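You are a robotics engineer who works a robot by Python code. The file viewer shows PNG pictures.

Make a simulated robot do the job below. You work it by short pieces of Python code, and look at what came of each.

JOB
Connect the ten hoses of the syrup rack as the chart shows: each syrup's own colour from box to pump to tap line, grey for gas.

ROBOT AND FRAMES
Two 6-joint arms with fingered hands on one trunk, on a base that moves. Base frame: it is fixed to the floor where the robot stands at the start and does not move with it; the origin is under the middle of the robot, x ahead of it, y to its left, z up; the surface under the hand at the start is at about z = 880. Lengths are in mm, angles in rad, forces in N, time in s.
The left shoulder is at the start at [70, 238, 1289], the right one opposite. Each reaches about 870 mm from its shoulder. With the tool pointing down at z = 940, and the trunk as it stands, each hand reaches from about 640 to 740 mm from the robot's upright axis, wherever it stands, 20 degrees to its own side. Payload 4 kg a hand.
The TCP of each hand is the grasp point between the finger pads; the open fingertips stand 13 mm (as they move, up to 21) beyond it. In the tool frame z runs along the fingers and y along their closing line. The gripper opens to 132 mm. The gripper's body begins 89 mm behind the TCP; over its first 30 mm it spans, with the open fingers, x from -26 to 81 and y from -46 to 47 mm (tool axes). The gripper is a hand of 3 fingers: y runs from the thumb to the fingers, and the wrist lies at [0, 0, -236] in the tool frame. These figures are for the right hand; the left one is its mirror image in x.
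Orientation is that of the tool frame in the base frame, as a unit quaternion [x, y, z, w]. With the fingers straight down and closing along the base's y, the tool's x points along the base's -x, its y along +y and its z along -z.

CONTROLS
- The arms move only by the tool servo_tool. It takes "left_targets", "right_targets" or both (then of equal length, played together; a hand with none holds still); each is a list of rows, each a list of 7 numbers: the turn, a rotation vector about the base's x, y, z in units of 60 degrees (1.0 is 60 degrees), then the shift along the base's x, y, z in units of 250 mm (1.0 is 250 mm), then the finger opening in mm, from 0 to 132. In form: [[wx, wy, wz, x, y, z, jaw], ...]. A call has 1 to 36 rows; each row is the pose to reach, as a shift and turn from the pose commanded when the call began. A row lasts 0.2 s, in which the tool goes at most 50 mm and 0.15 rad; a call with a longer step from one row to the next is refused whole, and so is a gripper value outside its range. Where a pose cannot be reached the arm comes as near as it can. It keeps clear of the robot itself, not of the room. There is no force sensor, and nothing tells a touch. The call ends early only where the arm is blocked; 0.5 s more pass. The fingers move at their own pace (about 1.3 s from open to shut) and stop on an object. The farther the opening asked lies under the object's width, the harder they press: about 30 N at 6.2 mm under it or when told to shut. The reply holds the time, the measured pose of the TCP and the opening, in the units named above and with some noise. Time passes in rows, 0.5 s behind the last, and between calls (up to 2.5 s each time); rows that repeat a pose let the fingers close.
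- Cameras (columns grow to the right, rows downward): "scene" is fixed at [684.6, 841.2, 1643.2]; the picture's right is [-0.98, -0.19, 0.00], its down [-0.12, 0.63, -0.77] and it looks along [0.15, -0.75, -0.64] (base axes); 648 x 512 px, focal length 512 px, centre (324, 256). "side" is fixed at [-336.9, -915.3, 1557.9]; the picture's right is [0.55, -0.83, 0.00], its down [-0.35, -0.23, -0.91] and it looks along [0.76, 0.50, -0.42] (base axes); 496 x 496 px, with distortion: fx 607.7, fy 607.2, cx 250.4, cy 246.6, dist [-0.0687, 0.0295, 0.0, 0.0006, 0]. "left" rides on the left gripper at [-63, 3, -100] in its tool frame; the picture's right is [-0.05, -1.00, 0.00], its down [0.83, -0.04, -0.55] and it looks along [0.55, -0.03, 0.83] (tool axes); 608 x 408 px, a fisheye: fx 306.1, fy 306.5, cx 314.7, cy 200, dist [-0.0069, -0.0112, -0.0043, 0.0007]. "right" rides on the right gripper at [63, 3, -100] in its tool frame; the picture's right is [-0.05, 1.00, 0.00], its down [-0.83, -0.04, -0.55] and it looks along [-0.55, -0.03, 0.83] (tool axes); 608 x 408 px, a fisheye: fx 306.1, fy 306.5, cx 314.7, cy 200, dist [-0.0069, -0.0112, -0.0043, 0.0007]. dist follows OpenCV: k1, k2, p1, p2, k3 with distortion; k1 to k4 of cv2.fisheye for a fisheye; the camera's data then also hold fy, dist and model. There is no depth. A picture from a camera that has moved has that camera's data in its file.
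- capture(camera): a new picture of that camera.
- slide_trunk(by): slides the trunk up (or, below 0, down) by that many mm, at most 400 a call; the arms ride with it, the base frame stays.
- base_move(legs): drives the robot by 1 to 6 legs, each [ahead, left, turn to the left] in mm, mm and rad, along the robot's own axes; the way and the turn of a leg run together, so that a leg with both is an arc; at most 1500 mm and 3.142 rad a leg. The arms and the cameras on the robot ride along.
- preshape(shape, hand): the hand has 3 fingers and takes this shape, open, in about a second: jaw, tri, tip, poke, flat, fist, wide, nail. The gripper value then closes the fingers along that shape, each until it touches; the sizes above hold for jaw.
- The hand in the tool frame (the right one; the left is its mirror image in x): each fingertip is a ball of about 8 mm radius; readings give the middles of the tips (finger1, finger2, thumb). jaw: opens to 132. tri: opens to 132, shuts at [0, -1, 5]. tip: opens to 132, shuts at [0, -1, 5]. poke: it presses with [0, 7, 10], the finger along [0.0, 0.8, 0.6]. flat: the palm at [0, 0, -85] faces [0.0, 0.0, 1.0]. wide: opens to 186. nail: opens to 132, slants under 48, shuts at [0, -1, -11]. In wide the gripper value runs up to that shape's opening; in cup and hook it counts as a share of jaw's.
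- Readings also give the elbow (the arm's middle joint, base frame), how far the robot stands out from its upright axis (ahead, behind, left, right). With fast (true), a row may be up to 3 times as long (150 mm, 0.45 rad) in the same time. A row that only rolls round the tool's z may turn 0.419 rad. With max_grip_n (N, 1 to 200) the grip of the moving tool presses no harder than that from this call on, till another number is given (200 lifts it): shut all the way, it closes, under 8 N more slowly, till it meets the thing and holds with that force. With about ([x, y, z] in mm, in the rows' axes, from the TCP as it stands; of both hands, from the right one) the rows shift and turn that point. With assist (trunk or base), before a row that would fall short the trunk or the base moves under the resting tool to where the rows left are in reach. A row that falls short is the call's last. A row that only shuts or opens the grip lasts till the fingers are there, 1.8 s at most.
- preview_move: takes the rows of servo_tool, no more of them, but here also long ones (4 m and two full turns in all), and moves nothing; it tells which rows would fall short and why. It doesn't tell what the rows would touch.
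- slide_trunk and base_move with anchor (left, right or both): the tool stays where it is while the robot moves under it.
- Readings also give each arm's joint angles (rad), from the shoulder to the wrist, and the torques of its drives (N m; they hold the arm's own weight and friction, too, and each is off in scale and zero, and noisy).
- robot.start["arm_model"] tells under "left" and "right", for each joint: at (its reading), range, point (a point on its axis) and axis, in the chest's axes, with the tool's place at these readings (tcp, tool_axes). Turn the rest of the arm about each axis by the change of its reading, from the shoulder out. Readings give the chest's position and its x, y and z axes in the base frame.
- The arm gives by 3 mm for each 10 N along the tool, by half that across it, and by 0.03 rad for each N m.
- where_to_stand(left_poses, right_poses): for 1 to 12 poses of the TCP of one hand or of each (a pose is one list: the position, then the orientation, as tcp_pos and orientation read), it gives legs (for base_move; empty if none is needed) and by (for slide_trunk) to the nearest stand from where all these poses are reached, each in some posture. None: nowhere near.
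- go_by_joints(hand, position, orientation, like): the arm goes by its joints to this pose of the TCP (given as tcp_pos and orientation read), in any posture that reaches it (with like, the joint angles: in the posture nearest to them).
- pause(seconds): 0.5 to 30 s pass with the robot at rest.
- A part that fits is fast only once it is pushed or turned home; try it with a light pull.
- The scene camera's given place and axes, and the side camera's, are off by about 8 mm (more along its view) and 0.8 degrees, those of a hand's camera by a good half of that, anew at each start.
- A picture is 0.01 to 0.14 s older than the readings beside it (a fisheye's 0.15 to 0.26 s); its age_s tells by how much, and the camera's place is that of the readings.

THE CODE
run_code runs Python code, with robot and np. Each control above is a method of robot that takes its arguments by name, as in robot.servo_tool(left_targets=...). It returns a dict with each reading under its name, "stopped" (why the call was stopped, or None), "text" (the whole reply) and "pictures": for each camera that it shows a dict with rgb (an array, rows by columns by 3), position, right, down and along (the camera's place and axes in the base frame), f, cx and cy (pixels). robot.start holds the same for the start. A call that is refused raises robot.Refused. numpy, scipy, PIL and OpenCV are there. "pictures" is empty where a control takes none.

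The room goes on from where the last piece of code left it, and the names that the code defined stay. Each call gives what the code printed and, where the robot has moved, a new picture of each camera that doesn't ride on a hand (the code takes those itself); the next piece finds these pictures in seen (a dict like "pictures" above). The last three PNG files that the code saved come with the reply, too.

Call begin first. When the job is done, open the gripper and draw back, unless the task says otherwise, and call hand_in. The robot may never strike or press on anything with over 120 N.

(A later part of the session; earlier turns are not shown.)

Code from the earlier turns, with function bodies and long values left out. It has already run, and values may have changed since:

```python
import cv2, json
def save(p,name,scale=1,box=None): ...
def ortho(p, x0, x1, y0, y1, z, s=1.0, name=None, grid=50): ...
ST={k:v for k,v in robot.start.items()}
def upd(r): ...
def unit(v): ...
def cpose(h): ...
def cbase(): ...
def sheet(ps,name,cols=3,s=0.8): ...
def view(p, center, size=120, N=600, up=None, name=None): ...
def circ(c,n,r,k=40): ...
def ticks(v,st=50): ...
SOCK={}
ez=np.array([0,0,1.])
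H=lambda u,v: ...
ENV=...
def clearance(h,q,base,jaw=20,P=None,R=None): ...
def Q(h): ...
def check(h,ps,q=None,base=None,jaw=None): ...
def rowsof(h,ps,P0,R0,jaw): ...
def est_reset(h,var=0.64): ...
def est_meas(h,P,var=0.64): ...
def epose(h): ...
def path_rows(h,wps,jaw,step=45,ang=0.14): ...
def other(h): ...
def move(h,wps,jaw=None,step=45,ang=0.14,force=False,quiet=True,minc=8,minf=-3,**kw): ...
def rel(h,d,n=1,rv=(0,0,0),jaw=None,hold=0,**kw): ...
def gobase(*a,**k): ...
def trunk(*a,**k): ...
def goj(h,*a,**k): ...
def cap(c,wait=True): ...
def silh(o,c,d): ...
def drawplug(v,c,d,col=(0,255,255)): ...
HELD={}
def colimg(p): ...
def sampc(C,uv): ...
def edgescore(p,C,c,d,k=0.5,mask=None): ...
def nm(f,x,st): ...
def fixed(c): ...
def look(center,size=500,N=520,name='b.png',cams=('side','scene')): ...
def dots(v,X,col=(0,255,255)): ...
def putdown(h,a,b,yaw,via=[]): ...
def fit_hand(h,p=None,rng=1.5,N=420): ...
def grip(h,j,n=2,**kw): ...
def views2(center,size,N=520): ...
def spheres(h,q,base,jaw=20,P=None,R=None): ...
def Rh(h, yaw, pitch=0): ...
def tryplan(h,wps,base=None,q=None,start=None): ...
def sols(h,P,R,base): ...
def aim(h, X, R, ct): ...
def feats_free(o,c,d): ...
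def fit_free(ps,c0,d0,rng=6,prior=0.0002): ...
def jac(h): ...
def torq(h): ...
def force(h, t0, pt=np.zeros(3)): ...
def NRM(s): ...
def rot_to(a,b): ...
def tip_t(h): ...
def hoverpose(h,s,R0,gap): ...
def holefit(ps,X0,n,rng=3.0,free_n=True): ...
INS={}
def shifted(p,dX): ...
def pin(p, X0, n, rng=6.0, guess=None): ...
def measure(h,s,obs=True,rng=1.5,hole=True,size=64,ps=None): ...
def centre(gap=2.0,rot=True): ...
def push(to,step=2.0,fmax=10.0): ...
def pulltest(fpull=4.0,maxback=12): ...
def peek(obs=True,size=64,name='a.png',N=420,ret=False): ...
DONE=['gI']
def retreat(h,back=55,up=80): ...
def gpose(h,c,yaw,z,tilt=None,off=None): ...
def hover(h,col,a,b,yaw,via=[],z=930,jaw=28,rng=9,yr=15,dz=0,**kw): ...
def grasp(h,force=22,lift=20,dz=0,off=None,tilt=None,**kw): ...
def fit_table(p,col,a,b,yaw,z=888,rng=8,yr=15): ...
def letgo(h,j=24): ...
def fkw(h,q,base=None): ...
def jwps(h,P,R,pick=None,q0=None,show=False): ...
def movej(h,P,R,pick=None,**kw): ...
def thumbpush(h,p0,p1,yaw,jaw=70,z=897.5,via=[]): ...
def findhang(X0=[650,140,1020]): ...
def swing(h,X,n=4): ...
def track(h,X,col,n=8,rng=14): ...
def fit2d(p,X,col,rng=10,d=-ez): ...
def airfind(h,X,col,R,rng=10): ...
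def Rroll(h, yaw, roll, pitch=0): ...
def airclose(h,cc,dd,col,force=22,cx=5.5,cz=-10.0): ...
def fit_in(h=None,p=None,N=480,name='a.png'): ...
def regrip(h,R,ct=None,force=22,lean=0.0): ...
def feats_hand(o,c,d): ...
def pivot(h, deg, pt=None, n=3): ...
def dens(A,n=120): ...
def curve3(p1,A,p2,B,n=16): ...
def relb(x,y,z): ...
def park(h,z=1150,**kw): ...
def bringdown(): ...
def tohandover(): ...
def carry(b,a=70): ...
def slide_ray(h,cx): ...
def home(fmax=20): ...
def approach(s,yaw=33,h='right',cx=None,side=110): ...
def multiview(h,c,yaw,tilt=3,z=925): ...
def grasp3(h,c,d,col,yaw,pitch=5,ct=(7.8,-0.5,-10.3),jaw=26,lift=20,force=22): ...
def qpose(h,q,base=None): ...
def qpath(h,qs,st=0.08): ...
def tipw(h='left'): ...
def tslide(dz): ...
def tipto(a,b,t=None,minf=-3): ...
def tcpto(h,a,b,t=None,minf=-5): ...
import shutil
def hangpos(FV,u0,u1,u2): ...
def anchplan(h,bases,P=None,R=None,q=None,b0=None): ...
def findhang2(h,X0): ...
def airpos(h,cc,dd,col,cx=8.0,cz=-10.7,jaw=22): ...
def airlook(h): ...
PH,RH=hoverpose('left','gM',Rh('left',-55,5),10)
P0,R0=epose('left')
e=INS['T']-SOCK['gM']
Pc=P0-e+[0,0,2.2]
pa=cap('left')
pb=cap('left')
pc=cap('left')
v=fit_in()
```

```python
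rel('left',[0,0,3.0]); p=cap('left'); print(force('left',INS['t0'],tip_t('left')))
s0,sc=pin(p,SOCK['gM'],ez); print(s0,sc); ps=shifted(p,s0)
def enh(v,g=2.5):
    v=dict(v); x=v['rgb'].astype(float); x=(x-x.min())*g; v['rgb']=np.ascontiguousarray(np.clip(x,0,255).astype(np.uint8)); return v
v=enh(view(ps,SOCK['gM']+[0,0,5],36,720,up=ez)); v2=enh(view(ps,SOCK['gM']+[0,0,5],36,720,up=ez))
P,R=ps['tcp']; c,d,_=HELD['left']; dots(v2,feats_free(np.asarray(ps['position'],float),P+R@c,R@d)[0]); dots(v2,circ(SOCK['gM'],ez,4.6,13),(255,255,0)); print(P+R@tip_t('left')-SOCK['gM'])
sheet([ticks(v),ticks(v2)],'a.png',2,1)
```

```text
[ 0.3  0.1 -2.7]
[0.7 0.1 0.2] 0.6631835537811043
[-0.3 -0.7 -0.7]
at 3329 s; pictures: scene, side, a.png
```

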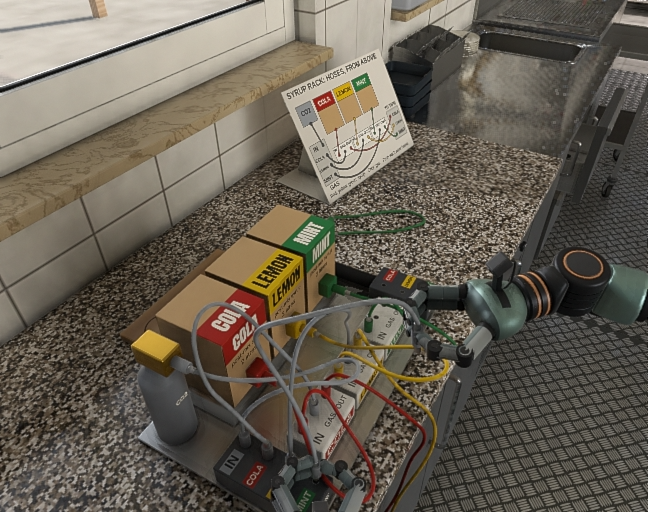

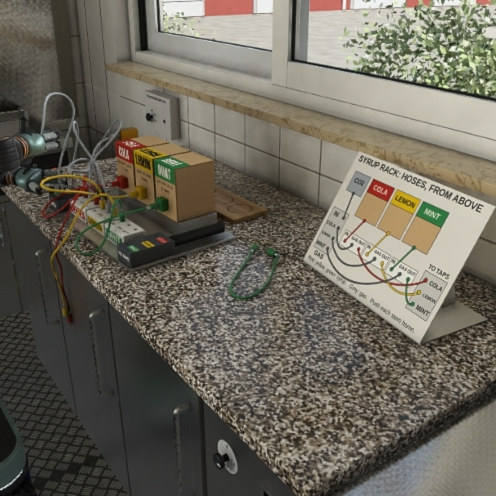

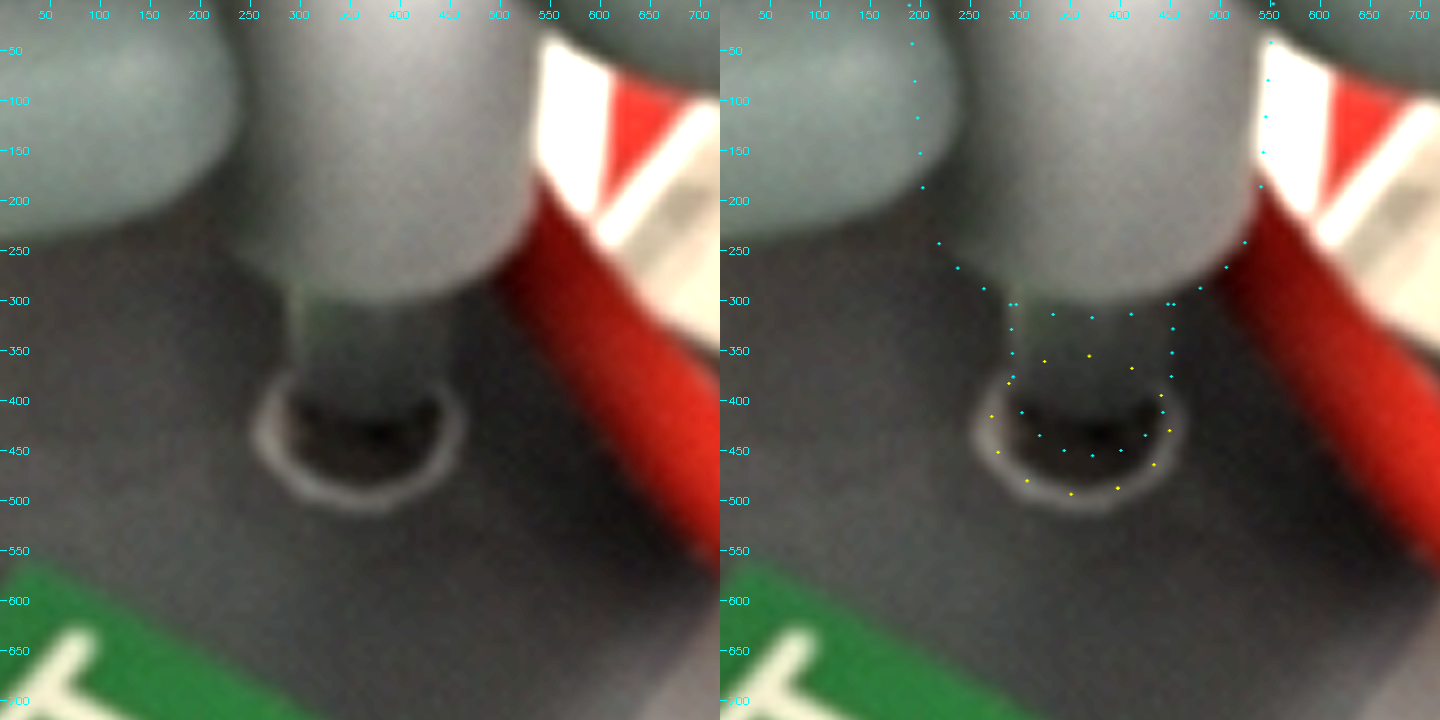

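```python
P,R=epose('left'); fw=unit(R[:,2]*[1,1,0]); lf=np.cross(ez,fw)
rel('left',[0,0,2.5]); rel('left',-3.5*fw+0.5*lf); upd(robot.pause(seconds=0.5))
c,d,col=HELD['left']; HELD['left']=(c+R.T@(3.0*fw),d,col)
INS['depth']=-2; INS['d0']=-2; INS['t0']=torq('left'); INS['m0']=cpose('left')[0]
push(12,1.5,7); p=cap('left'); v=enh(view(shifted(p,s0),SOCK['gM']+[0,0,5],50,600,up=ez),2); save(v,'b.png')
if INS['depth']>8: v=fit_in()
```

```text
-0.5/0.3 F-0.6 lat[-1, 1, 0] | 1.0/1.3 F-0.3 lat[-1, 1, 0] | 2.5/3.4 F-0.0 lat[0, 1, 0] | 4.0/2.6 F0.7 lat[0, 0, 0] | 5.5/4.2 F3.1 lat[0, -1, 0] | 7.0/5.0 F4.1 lat[0, 1, 0] | 8.5/8.4 F3.5 lat[1, 0, 0] | 10.0/7.7 F3.7 lat[0, 0, 0] | 11.5/9.3 F5.4 lat[0, 0, 0] | 12.0/9.5 F6.4 lat[1, -1, 0]
depth 12.0 lean away 2.4 left 0.0 off -0.2 0.2 score 0.29 c_t [10.4 -2.1 -6.3] d_t [99.6 -6.   6.4]
at 3344 s; pictures: scene, side, b.png, a.png
```

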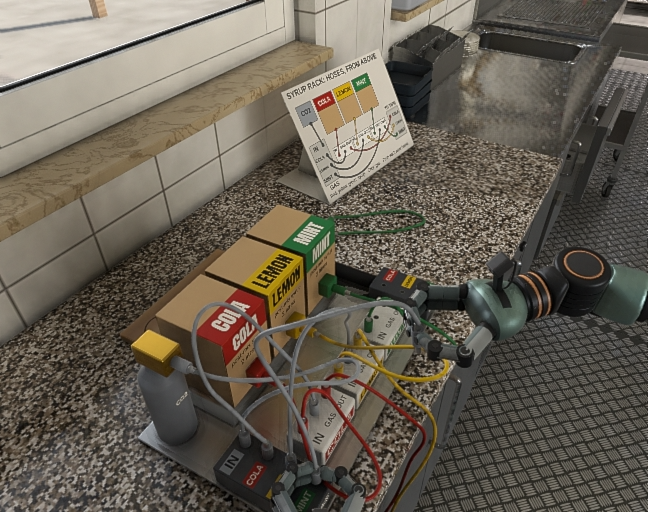

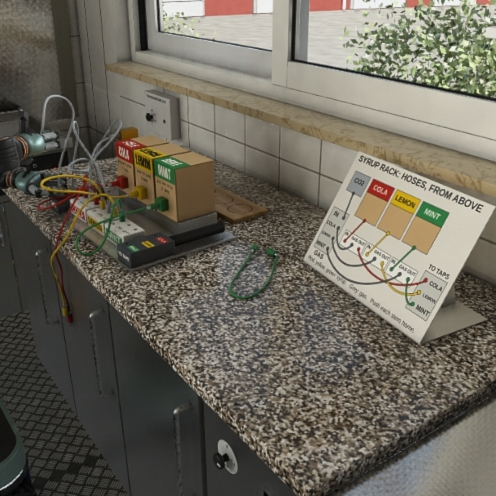

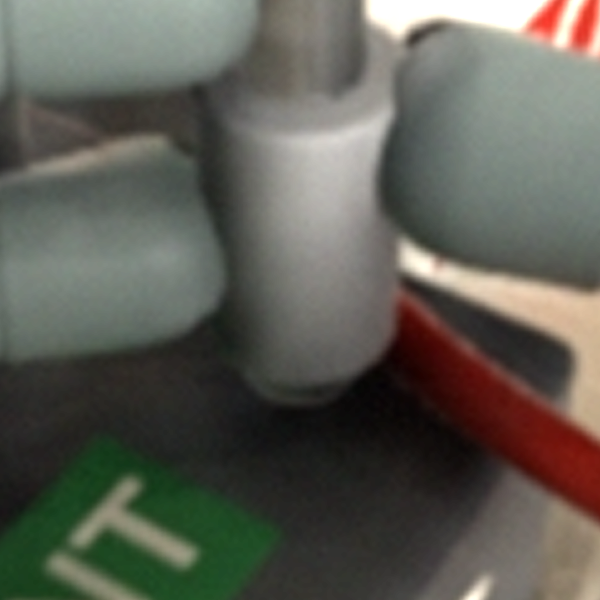

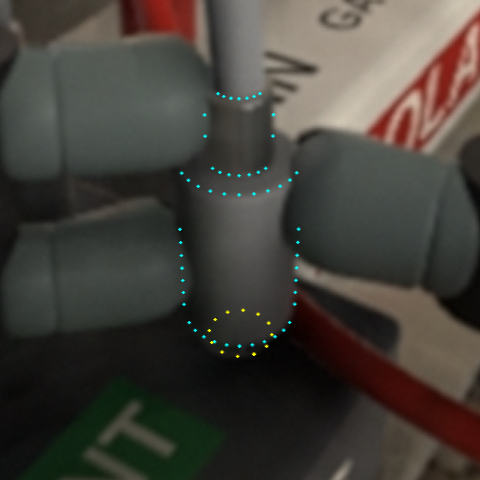

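```python
rel('left',[0,0,2.0]); regrip('left',Rh('left',-55,5),ct=(9.5,-.7,-10)); shutil.copy('a.png','b.png'); print(ST['left_finger_gap'])
if INS['depth']>6.5 and ST['left_finger_gap']>6.5: home()
```

```text
depth 11.6 lean away 0.8 left 0.3 off -0.1 0.1 score 0.30 c_t [ 8.9 -1.3 -7.4] d_t [99.4 -6.5  9.2]
depth 11.5 lean away 0.2 left 0.2 off -0.2 0.0 score 0.31 c_t [ 9.5 -0.5 -9.6] d_t [99.6 -0.5  8.6]
depth 11.0 lean away -1.9 left -1.5 off 0.2 -0.1 score 0.32 c_t [  9.2  -1.3 -10. ] d_t [99.2  2.  12.5]
8.6
11.0/9.6 F2.1 lat[0, -1, 0] | 12.5/11.4 F3.7 lat[1, 0, 0] | 14.0/11.4 F6.3 lat[1, 0, 0] | 15.5/11.8 F8.2 lat[2, 0, 0] | 17.0/12.2 F11.2 lat[2, -1, 0] | 18.5/13.3 F14.2 lat[3, -1, 0] | 20.0/12.1 F15.8 lat[1, -1, 0] | 21.5/13.5 F18.0 lat[1, -1, 0] | 23.0/19.0 F13.6 lat[3, 0, 0] | 24.5/19.1 F14.7 lat[2, 0, 0] | 26.0/19.2 F17.9 lat[3, 0, 0] | 27.5/19.1 F23.9 lat[5, -2, 0]
depth 17.9 lean away 0.4 left 1.5 off -0.1 0.4 score 0.33 c_t [  7.5  -1.7 -11.2] d_t [99.7 -3.7  7.2]
pull 25.5/19.0 F19.4 | 23.5/18.9 F12.2 | 21.5/18.7 F8.3 | 19.5/18.6 F5.7 | 17.5/18.1 F0.4 | 16.5/17.9 F-1.5 | 15.5/17.8 F-4.2
depth 18.8 lean away -1.7 left 0.0 off -0.0 -0.3 score 0.32 c_t [  8.9  -1.6 -10. ] d_t [99.3 -0.6 12. ]
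at 3367 s; pictures: scene, side, b.png, a.png
```

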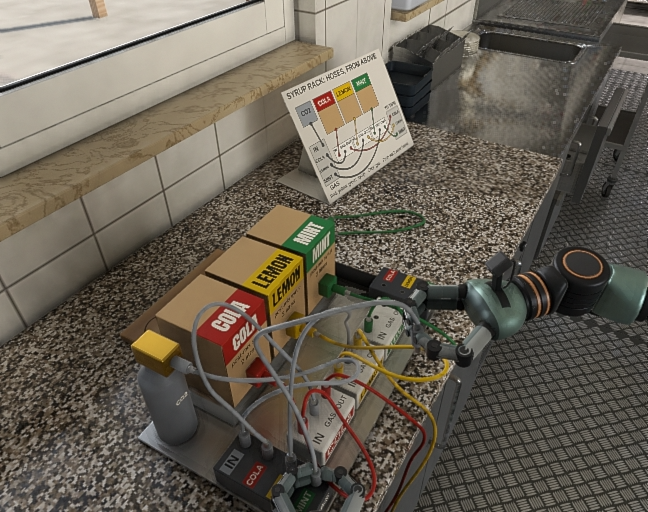

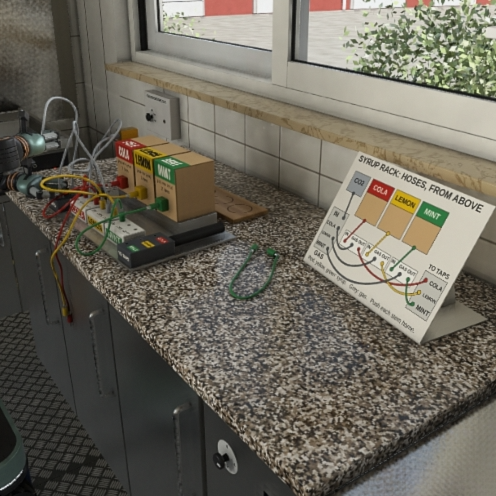

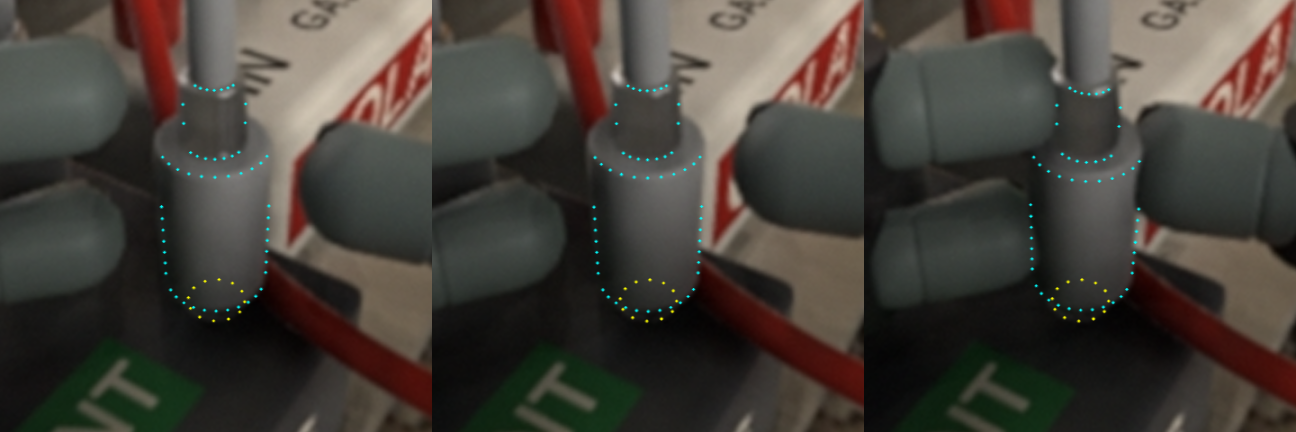

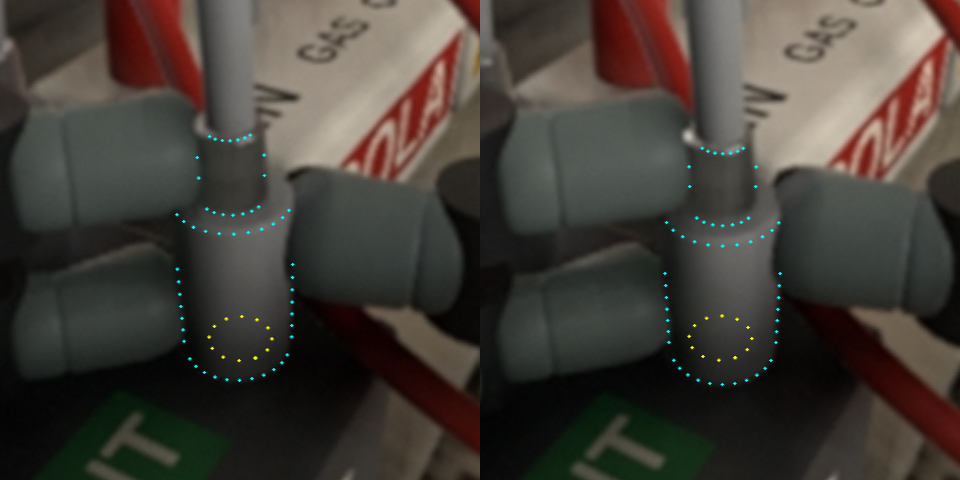

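```python
letgo('left',24); retreat('left',back=60,up=30); DONE.append('gM'); HELD.pop('left'); pa=cap('left')
move('left',[((490,820,1080),Rh('left',-55,8)),((450,800,1200),Rh('left',-58,15))],step=25)
move('right',[((490,550,1130),Rh('right',45,5))],step=20)
gobase(70,500,0)
print(cpose('left')[0],cpose('right')[0])
move('right',[((560,335,1075),Rh('right',35,5))],step=15)
sheet(views2((560,520,1050),560,620),'a.png',2,1); sheet([pa,cap('left'),cap('right')],'b.png',2,1.1)
```

```text
base [ 69.7 500. ] -0.001 1489
[ 459.2  595.  1200.2] [ 499.8  347.7 1129.4]
at 3383 s; pictures: scene, side, a.png, b.png
```

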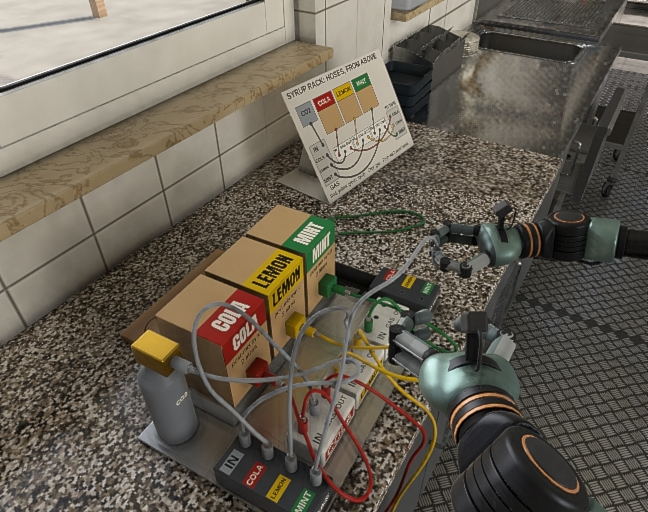

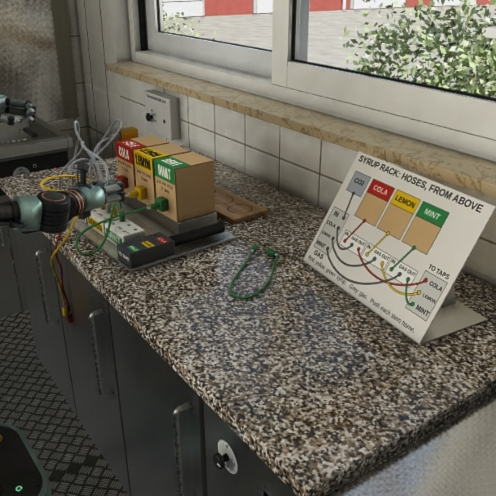

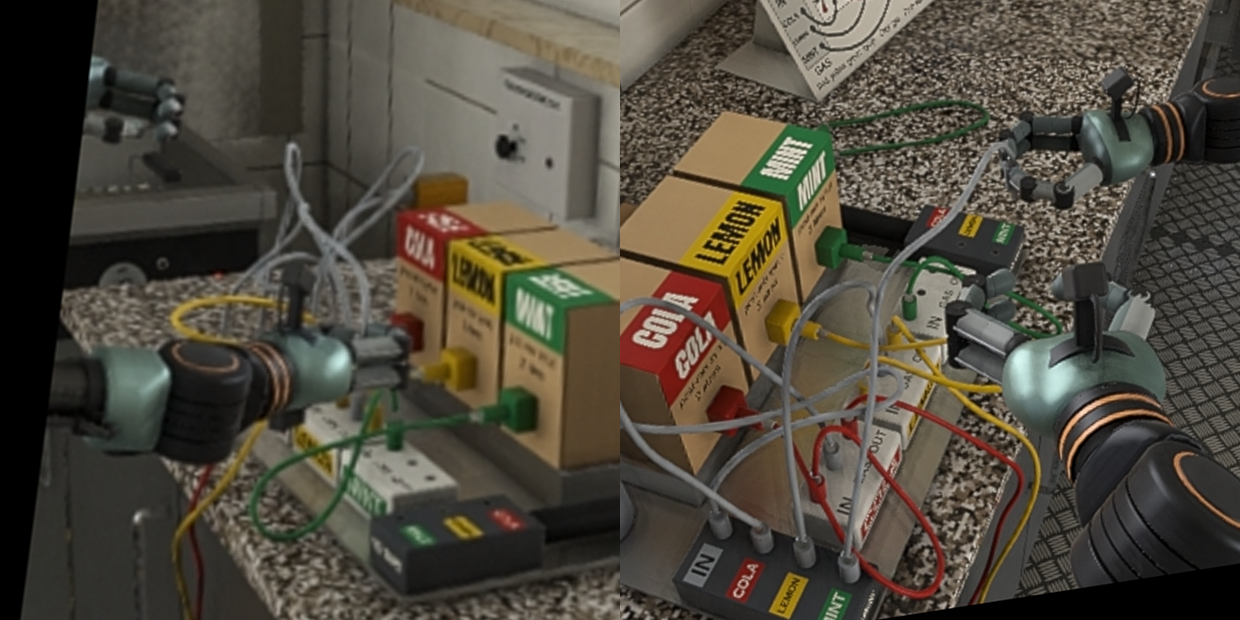

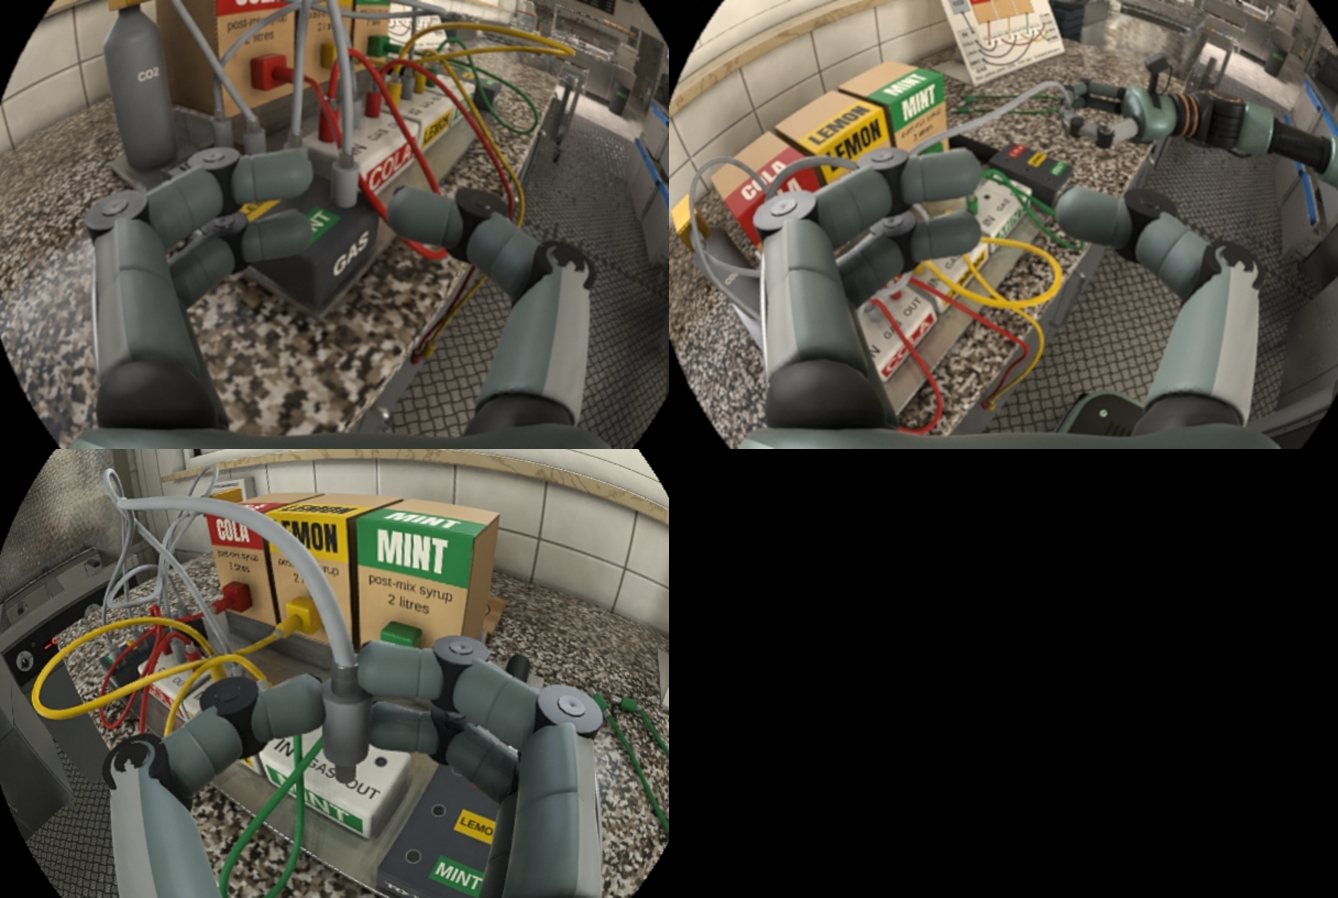

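```python
v=fit_hand('right'); slide_ray('right',-8.2); save(v,'b.png')
PH,RH=hoverpose('right','mG',Rh('right',33,5),5); print(PH,RH[:,2]*100)
gobase(70,488,0,anchor='right')
W=[(PH+[-8,-58,50],RH),(PH+[0,-52,0],RH)]; tryplan('right',W)
move('right',W,step=12); pa=cap('right')
move('right',[(PH+[0,-22,0],RH)],step=6); pb=cap('right')
move('right',[(PH,RH)],step=6); pc=cap('right')
sheet([pa,pb,pc,cap('left')],'c.png',2,1)
v=fit_hand('right'); slide_ray('right',-8.2); measure('right','mG',obs=False)
```

```text
right held c [ -8.6  -1.5 -11.2] yaw -3.7 pitch 0.4 shift [0.4 0.  1.2 0.8] score 0.38 y [9.5, 11.6, -15.2]
c_t [ -8.2  -1.5 -11.7]
[636.3 398.9 976.7] [84.  54.2 -0.8]
base [ 68.  486.3] -0.003 1489
right margin 0.46 jump 0.25 [0.06, 0.06, 0.0, 0.94, 2.28, -0.8, -0.89] [(20.7, 'taps', 'hand'), (1.4, 'taps', 'finger')]
right held c [ -7.7  -1.6 -11.7] yaw -2.9 pitch 0.4 shift [-0.5 -0.3  0.9  0. ] score 0.29 y [10.1, 11.6, -15.2]
c_t [ -8.2  -1.6 -11. ]
pins [([0.1, -0.6, -0.2], np.float64(0.84))]
tip-hole [ 0.7 -0.6  4.3] axis err deg [ 0.6 -0.8  0. ] c_t [ -8.2  -1.6 -11. ] d_t [-99.9  -5.    0.7]
at 3395 s; pictures: scene, side, b.png, c.png, a.png
```

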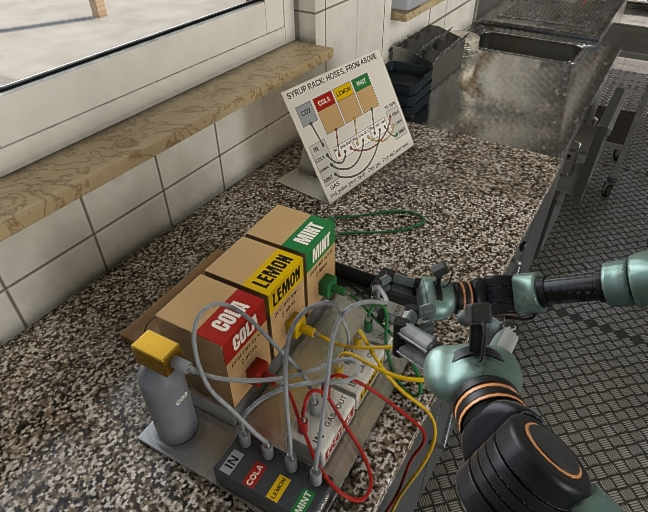

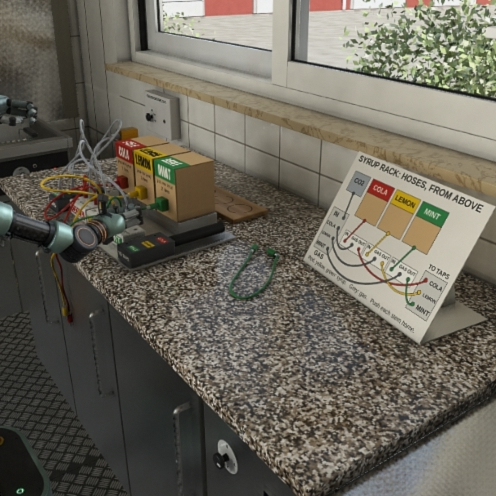

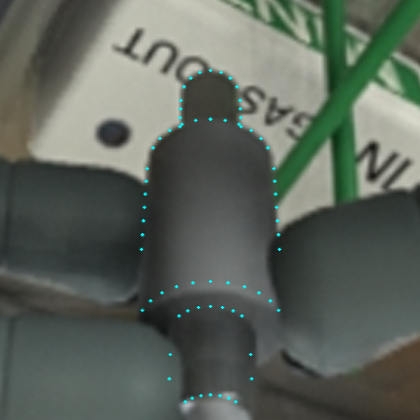

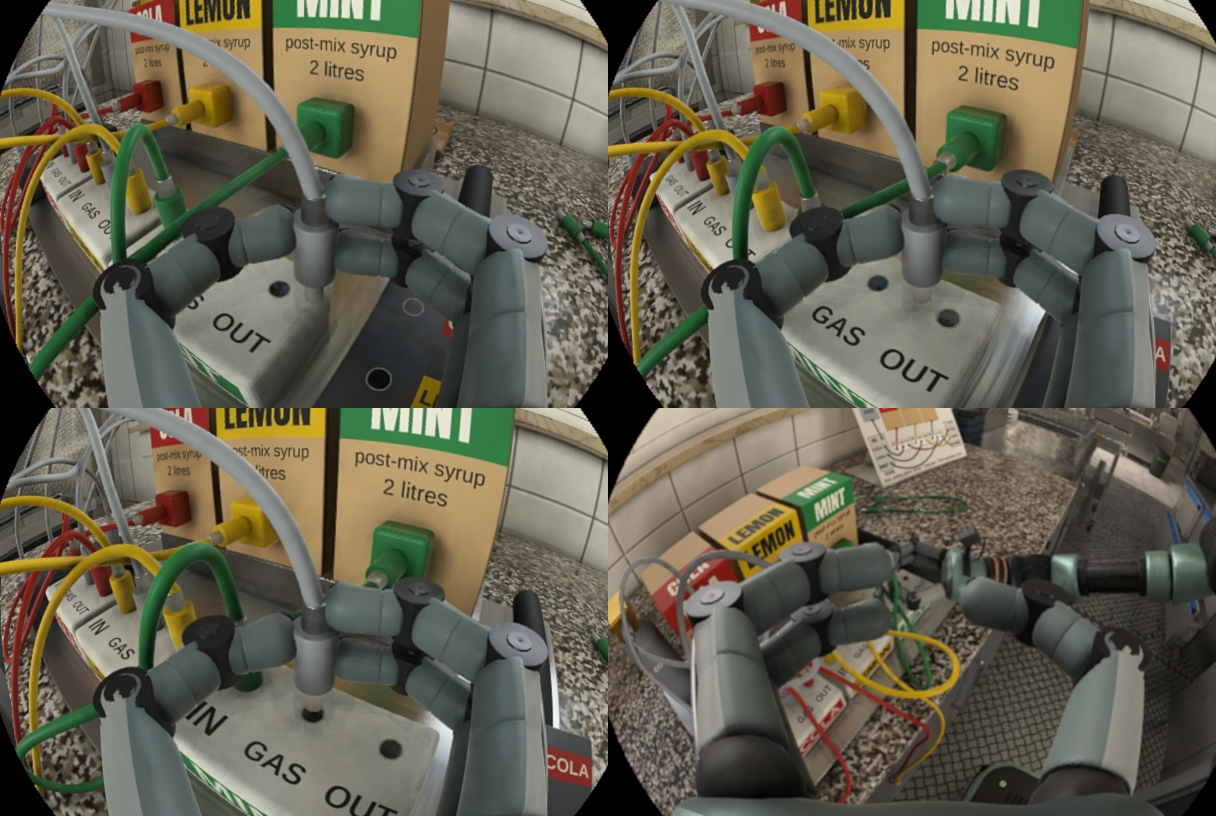

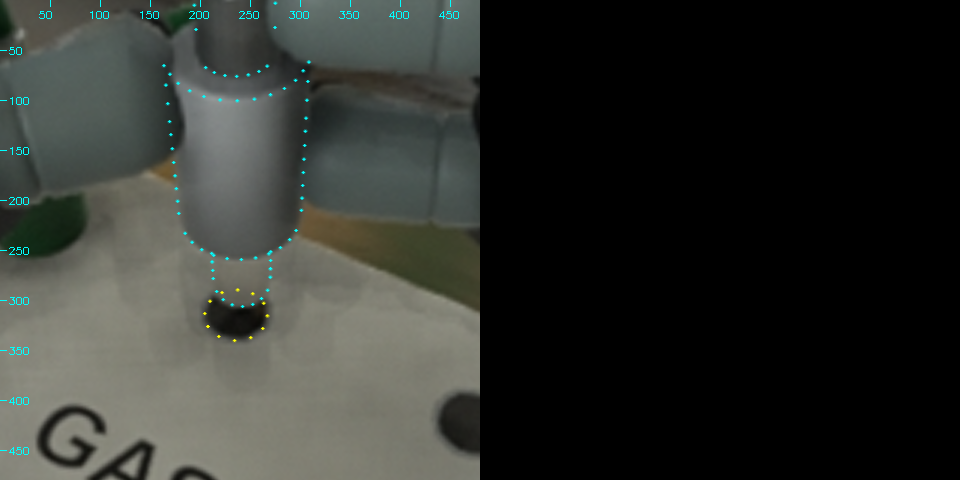

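```python
centre(3); push(12,1.5,7)
if INS['depth']>8: v=fit_in()
else: save(enh(view(cap('right'),SOCK['mG']+[0,0,5],40,600,up=ez),1.3),'a.png')
```

```text
-1.5/-1.8 F0.2 lat[0, 1, 0] | 0.0/-1.5 F-0.3 lat[-1, 0, 0] | 1.5/1.2 F0.7 lat[1, 0, 0] | 3.0/0.9 F1.0 lat[0, 0, 0] | 4.5/3.6 F1.9 lat[0, 1, 0] | 6.0/4.8 F4.0 lat[1, 2, 0] | 7.5/5.3 F4.0 lat[0, 1, 0] | 9.0/6.8 F3.5 lat[0, 1, 0] | 10.5/8.3 F3.6 lat[-1, 1, 0] | 12.0/9.4 F5.7 lat[1, 1, 0]
depth 13.7 lean away 5.8 left -0.1 off -0.2 -0.6 score 0.27 c_t [-11.   -1.7  -8.8] d_t [-99.5  -4.6  -9.3]
at 3402 s; pictures: scene, side, a.png
```

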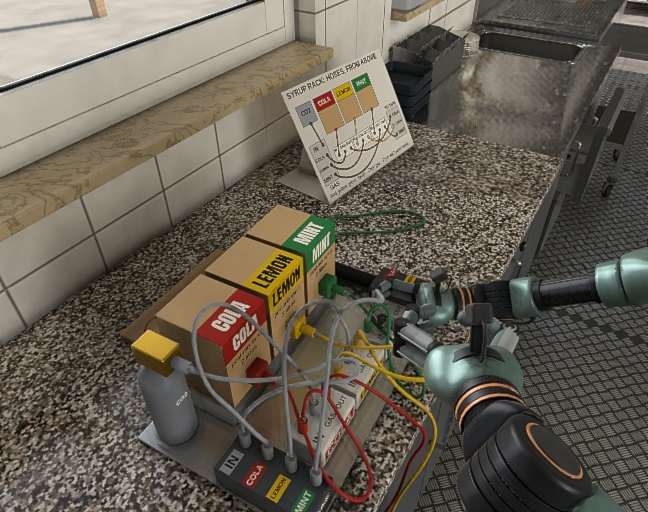

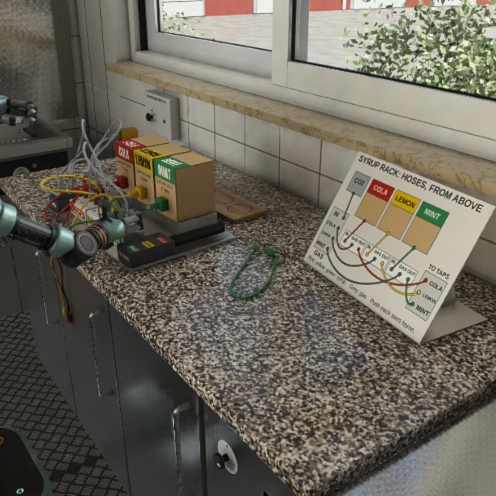

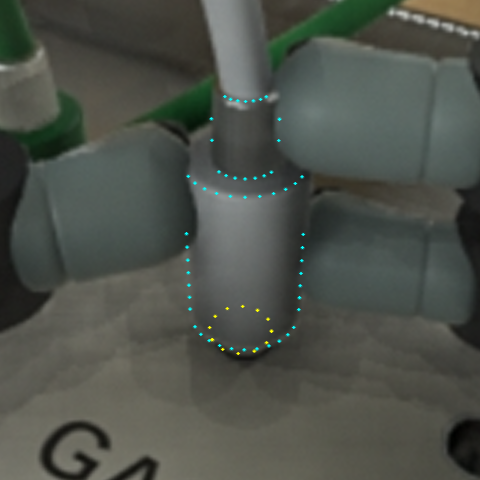

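```python
P,R=epose('right'); print(P,R[:,2]*100)
print(clearance('right',Q('right'),cbase(),10,P-[0,0,8],R))
for yaw,pit in ((33,6),(31,6),(31,8)):
    R2=Rh('right',yaw,pit); P2=SOCK['mG']+[0,0,13]-R2@np.array([-8.5,-1,-10]); print(yaw,pit,clearance('right',Q('right'),cbase(),10,P2,R2))
sheet([view(fixed('side'),np.array([560,340,940.]),260,600,up=ez),view(cap('left'),np.array([560,340,940.]),260,600,up=ez)],'a.png',2,1)
```

```text
[635.8 399.  959.9] [84.1 54.2 -0.7]
[(10.8, 'taps', 'hand'), (-1.8, 'taps', 'finger')]
33 6 [(18.7, 'taps', 'hand'), (0.4, 'pumps', 'finger')]
31 6 [(21.4, 'taps', 'hand'), (0.4, 'pumps', 'finger')]
31 8 [(23.3, 'taps', 'hand'), (0.6, 'pumps', 'finger')]
at 3403 s; pictures: scene, side, a.png
```

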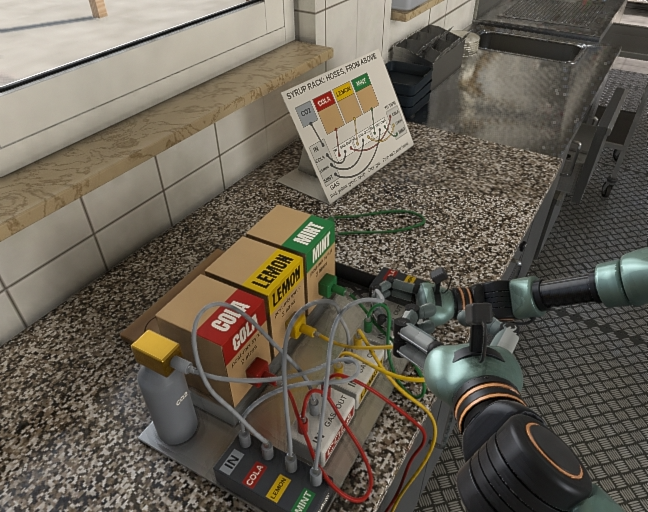

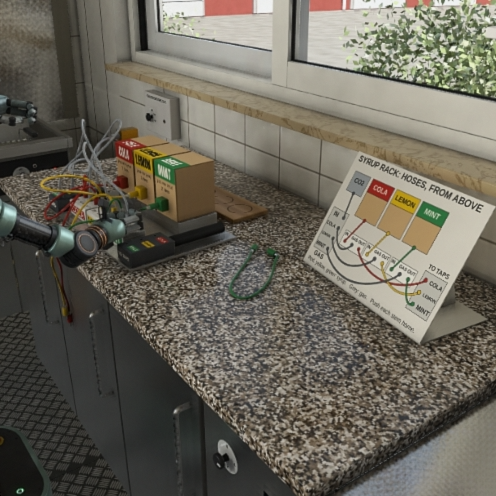

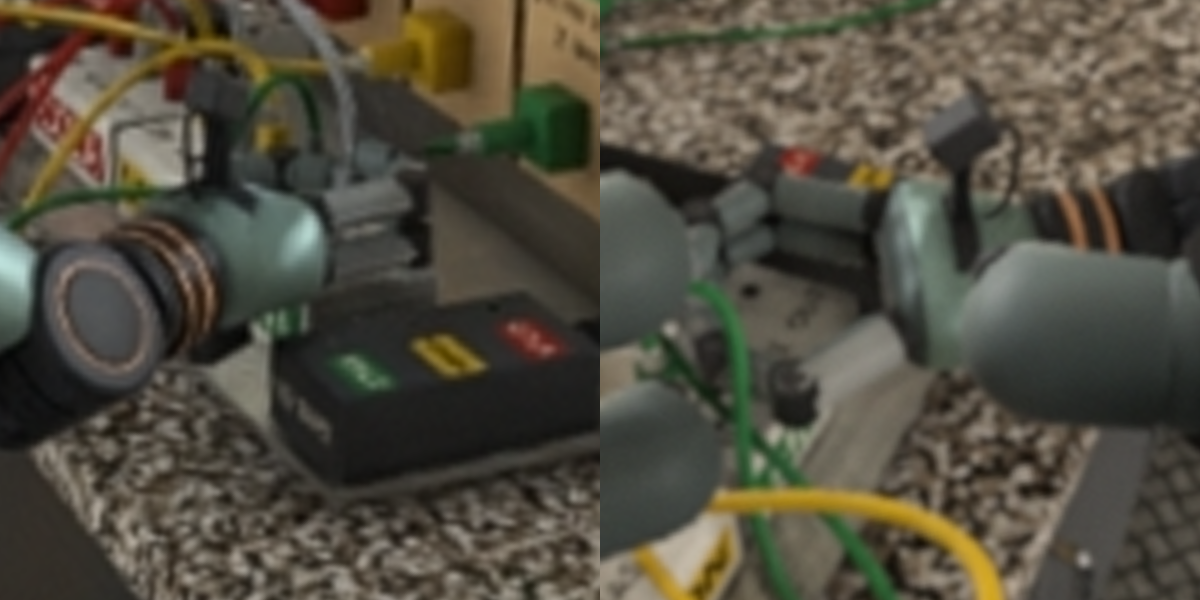

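```python
rel('right',[0,0,2.0]); regrip('right',Rh('right',31,7),ct=(-9.3,-1,-10)); shutil.copy('a.png','b.png'); print(ST['right_finger_gap'])
if INS['depth']>6.5 and ST['right_finger_gap']>6.5: home()
```

```text
depth 11.5 lean away 1.4 left 3.4 off -0.0 0.5 score 0.29 c_t [-10.   -3.1 -11.1] d_t [-100.     1.6   -1.6]
depth 13.0 lean away 3.5 left 1.4 off -0.1 0.1 score 0.28 c_t [-10.6  -2.2  -8.3] d_t [-99.8   2.6   5.8]
depth 10.3 lean away -1.9 left 2.3 off -0.1 -0.4 score 0.25 c_t [ -8.5  -1.4 -10.4] d_t [-98.8   3.5  15.2]
8.2
11.0/9.7 F4.1 lat[1, 1, 0] | 12.5/10.0 F4.8 lat[0, 0, 0] | 14.0/9.5 F6.6 lat[1, 1, 0] | 15.5/10.0 F8.4 lat[1, 1, 0] | 17.0/10.9 F10.7 lat[2, 1, 0] | 18.5/12.7 F12.0 lat[1, 1, 0] | 20.0/13.2 F14.8 lat[2, 3, 0] | 21.5/16.4 F11.3 lat[2, 2, 0] | 23.0/16.8 F13.3 lat[2, 2, 0] | 24.5/16.9 F16.1 lat[3, 3, 0] | 26.0/16.0 F17.6 lat[3, 3, 0] | 27.5/16.2 F22.2 lat[4, 4, 0]
depth 7.6 lean away 0.3 left 1.7 off -0.2 0.4 score 0.30 c_t [  2.   -1.2 -11.7] d_t [-99.4   2.4  10.2]
pull 25.5/16.1 F17.5 | 23.5/16.0 F13.3 | 21.5/15.9 F9.6 | 19.5/15.7 F5.2 | 17.5/15.6 F3.5 | 16.5/16.6 F1.6 | 15.5/16.5 F0.3 | 14.5/16.3 F-2.7 | 13.5/15.4 F-4.9
depth 7.0 lean away -1.7 left 1.6 off -0.1 0.3 score 0.30 c_t [  1.3  -1.2 -10.9] d_t [-98.9   2.6  14.8]
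at 3421 s; pictures: scene, side, b.png, a.png
```

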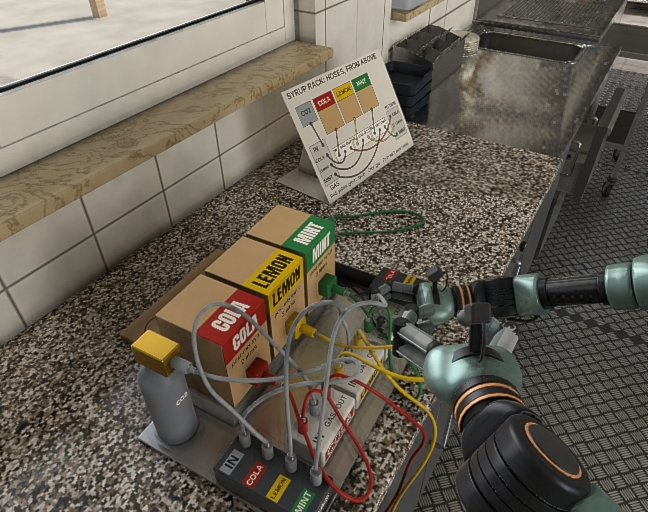

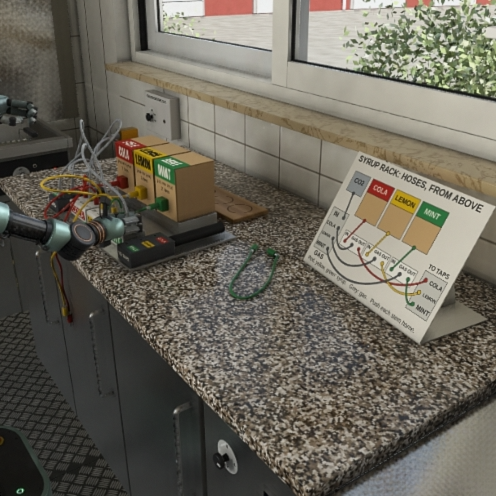

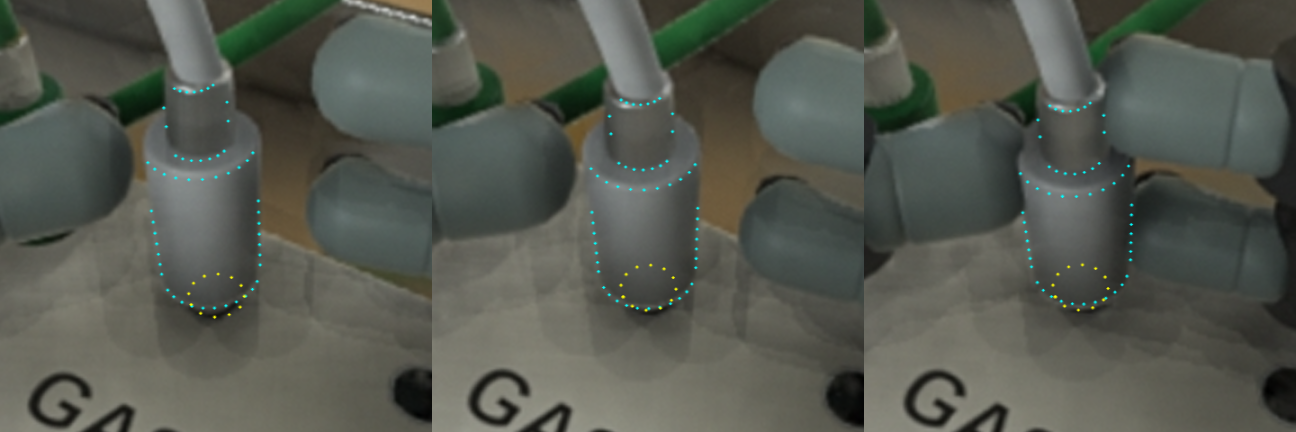

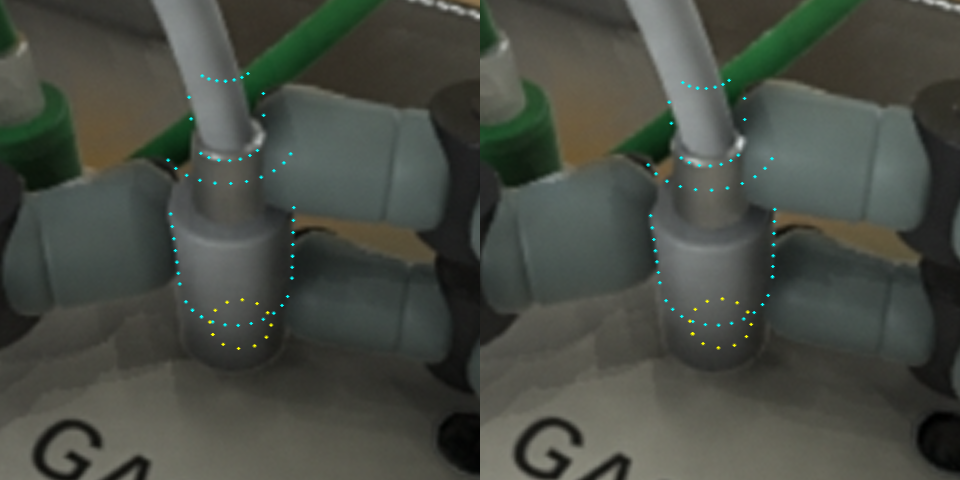

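```python
letgo('right',22); retreat('right',back=60,up=12); DONE.append('mG'); HELD.pop('right'); pa=cap('right')
move('right',[((560,300,1020),Rh('right',35,10)),((600,230,1120),Rh('right',30,25))],step=25); pb=cap('right')
move('left',[((440,600,1260),Rh('left',-58,15))],step=25)
sheet([pa,pb],'b.png',2,1.1); sheet(views2((580,450,1000),460,620),'a.png',2,1); ortho(pb,600,1000,-80,280,886,s=2,name='c.png')
```

```text
at 3432 s; pictures: scene, side, b.png, a.png, c.png
```

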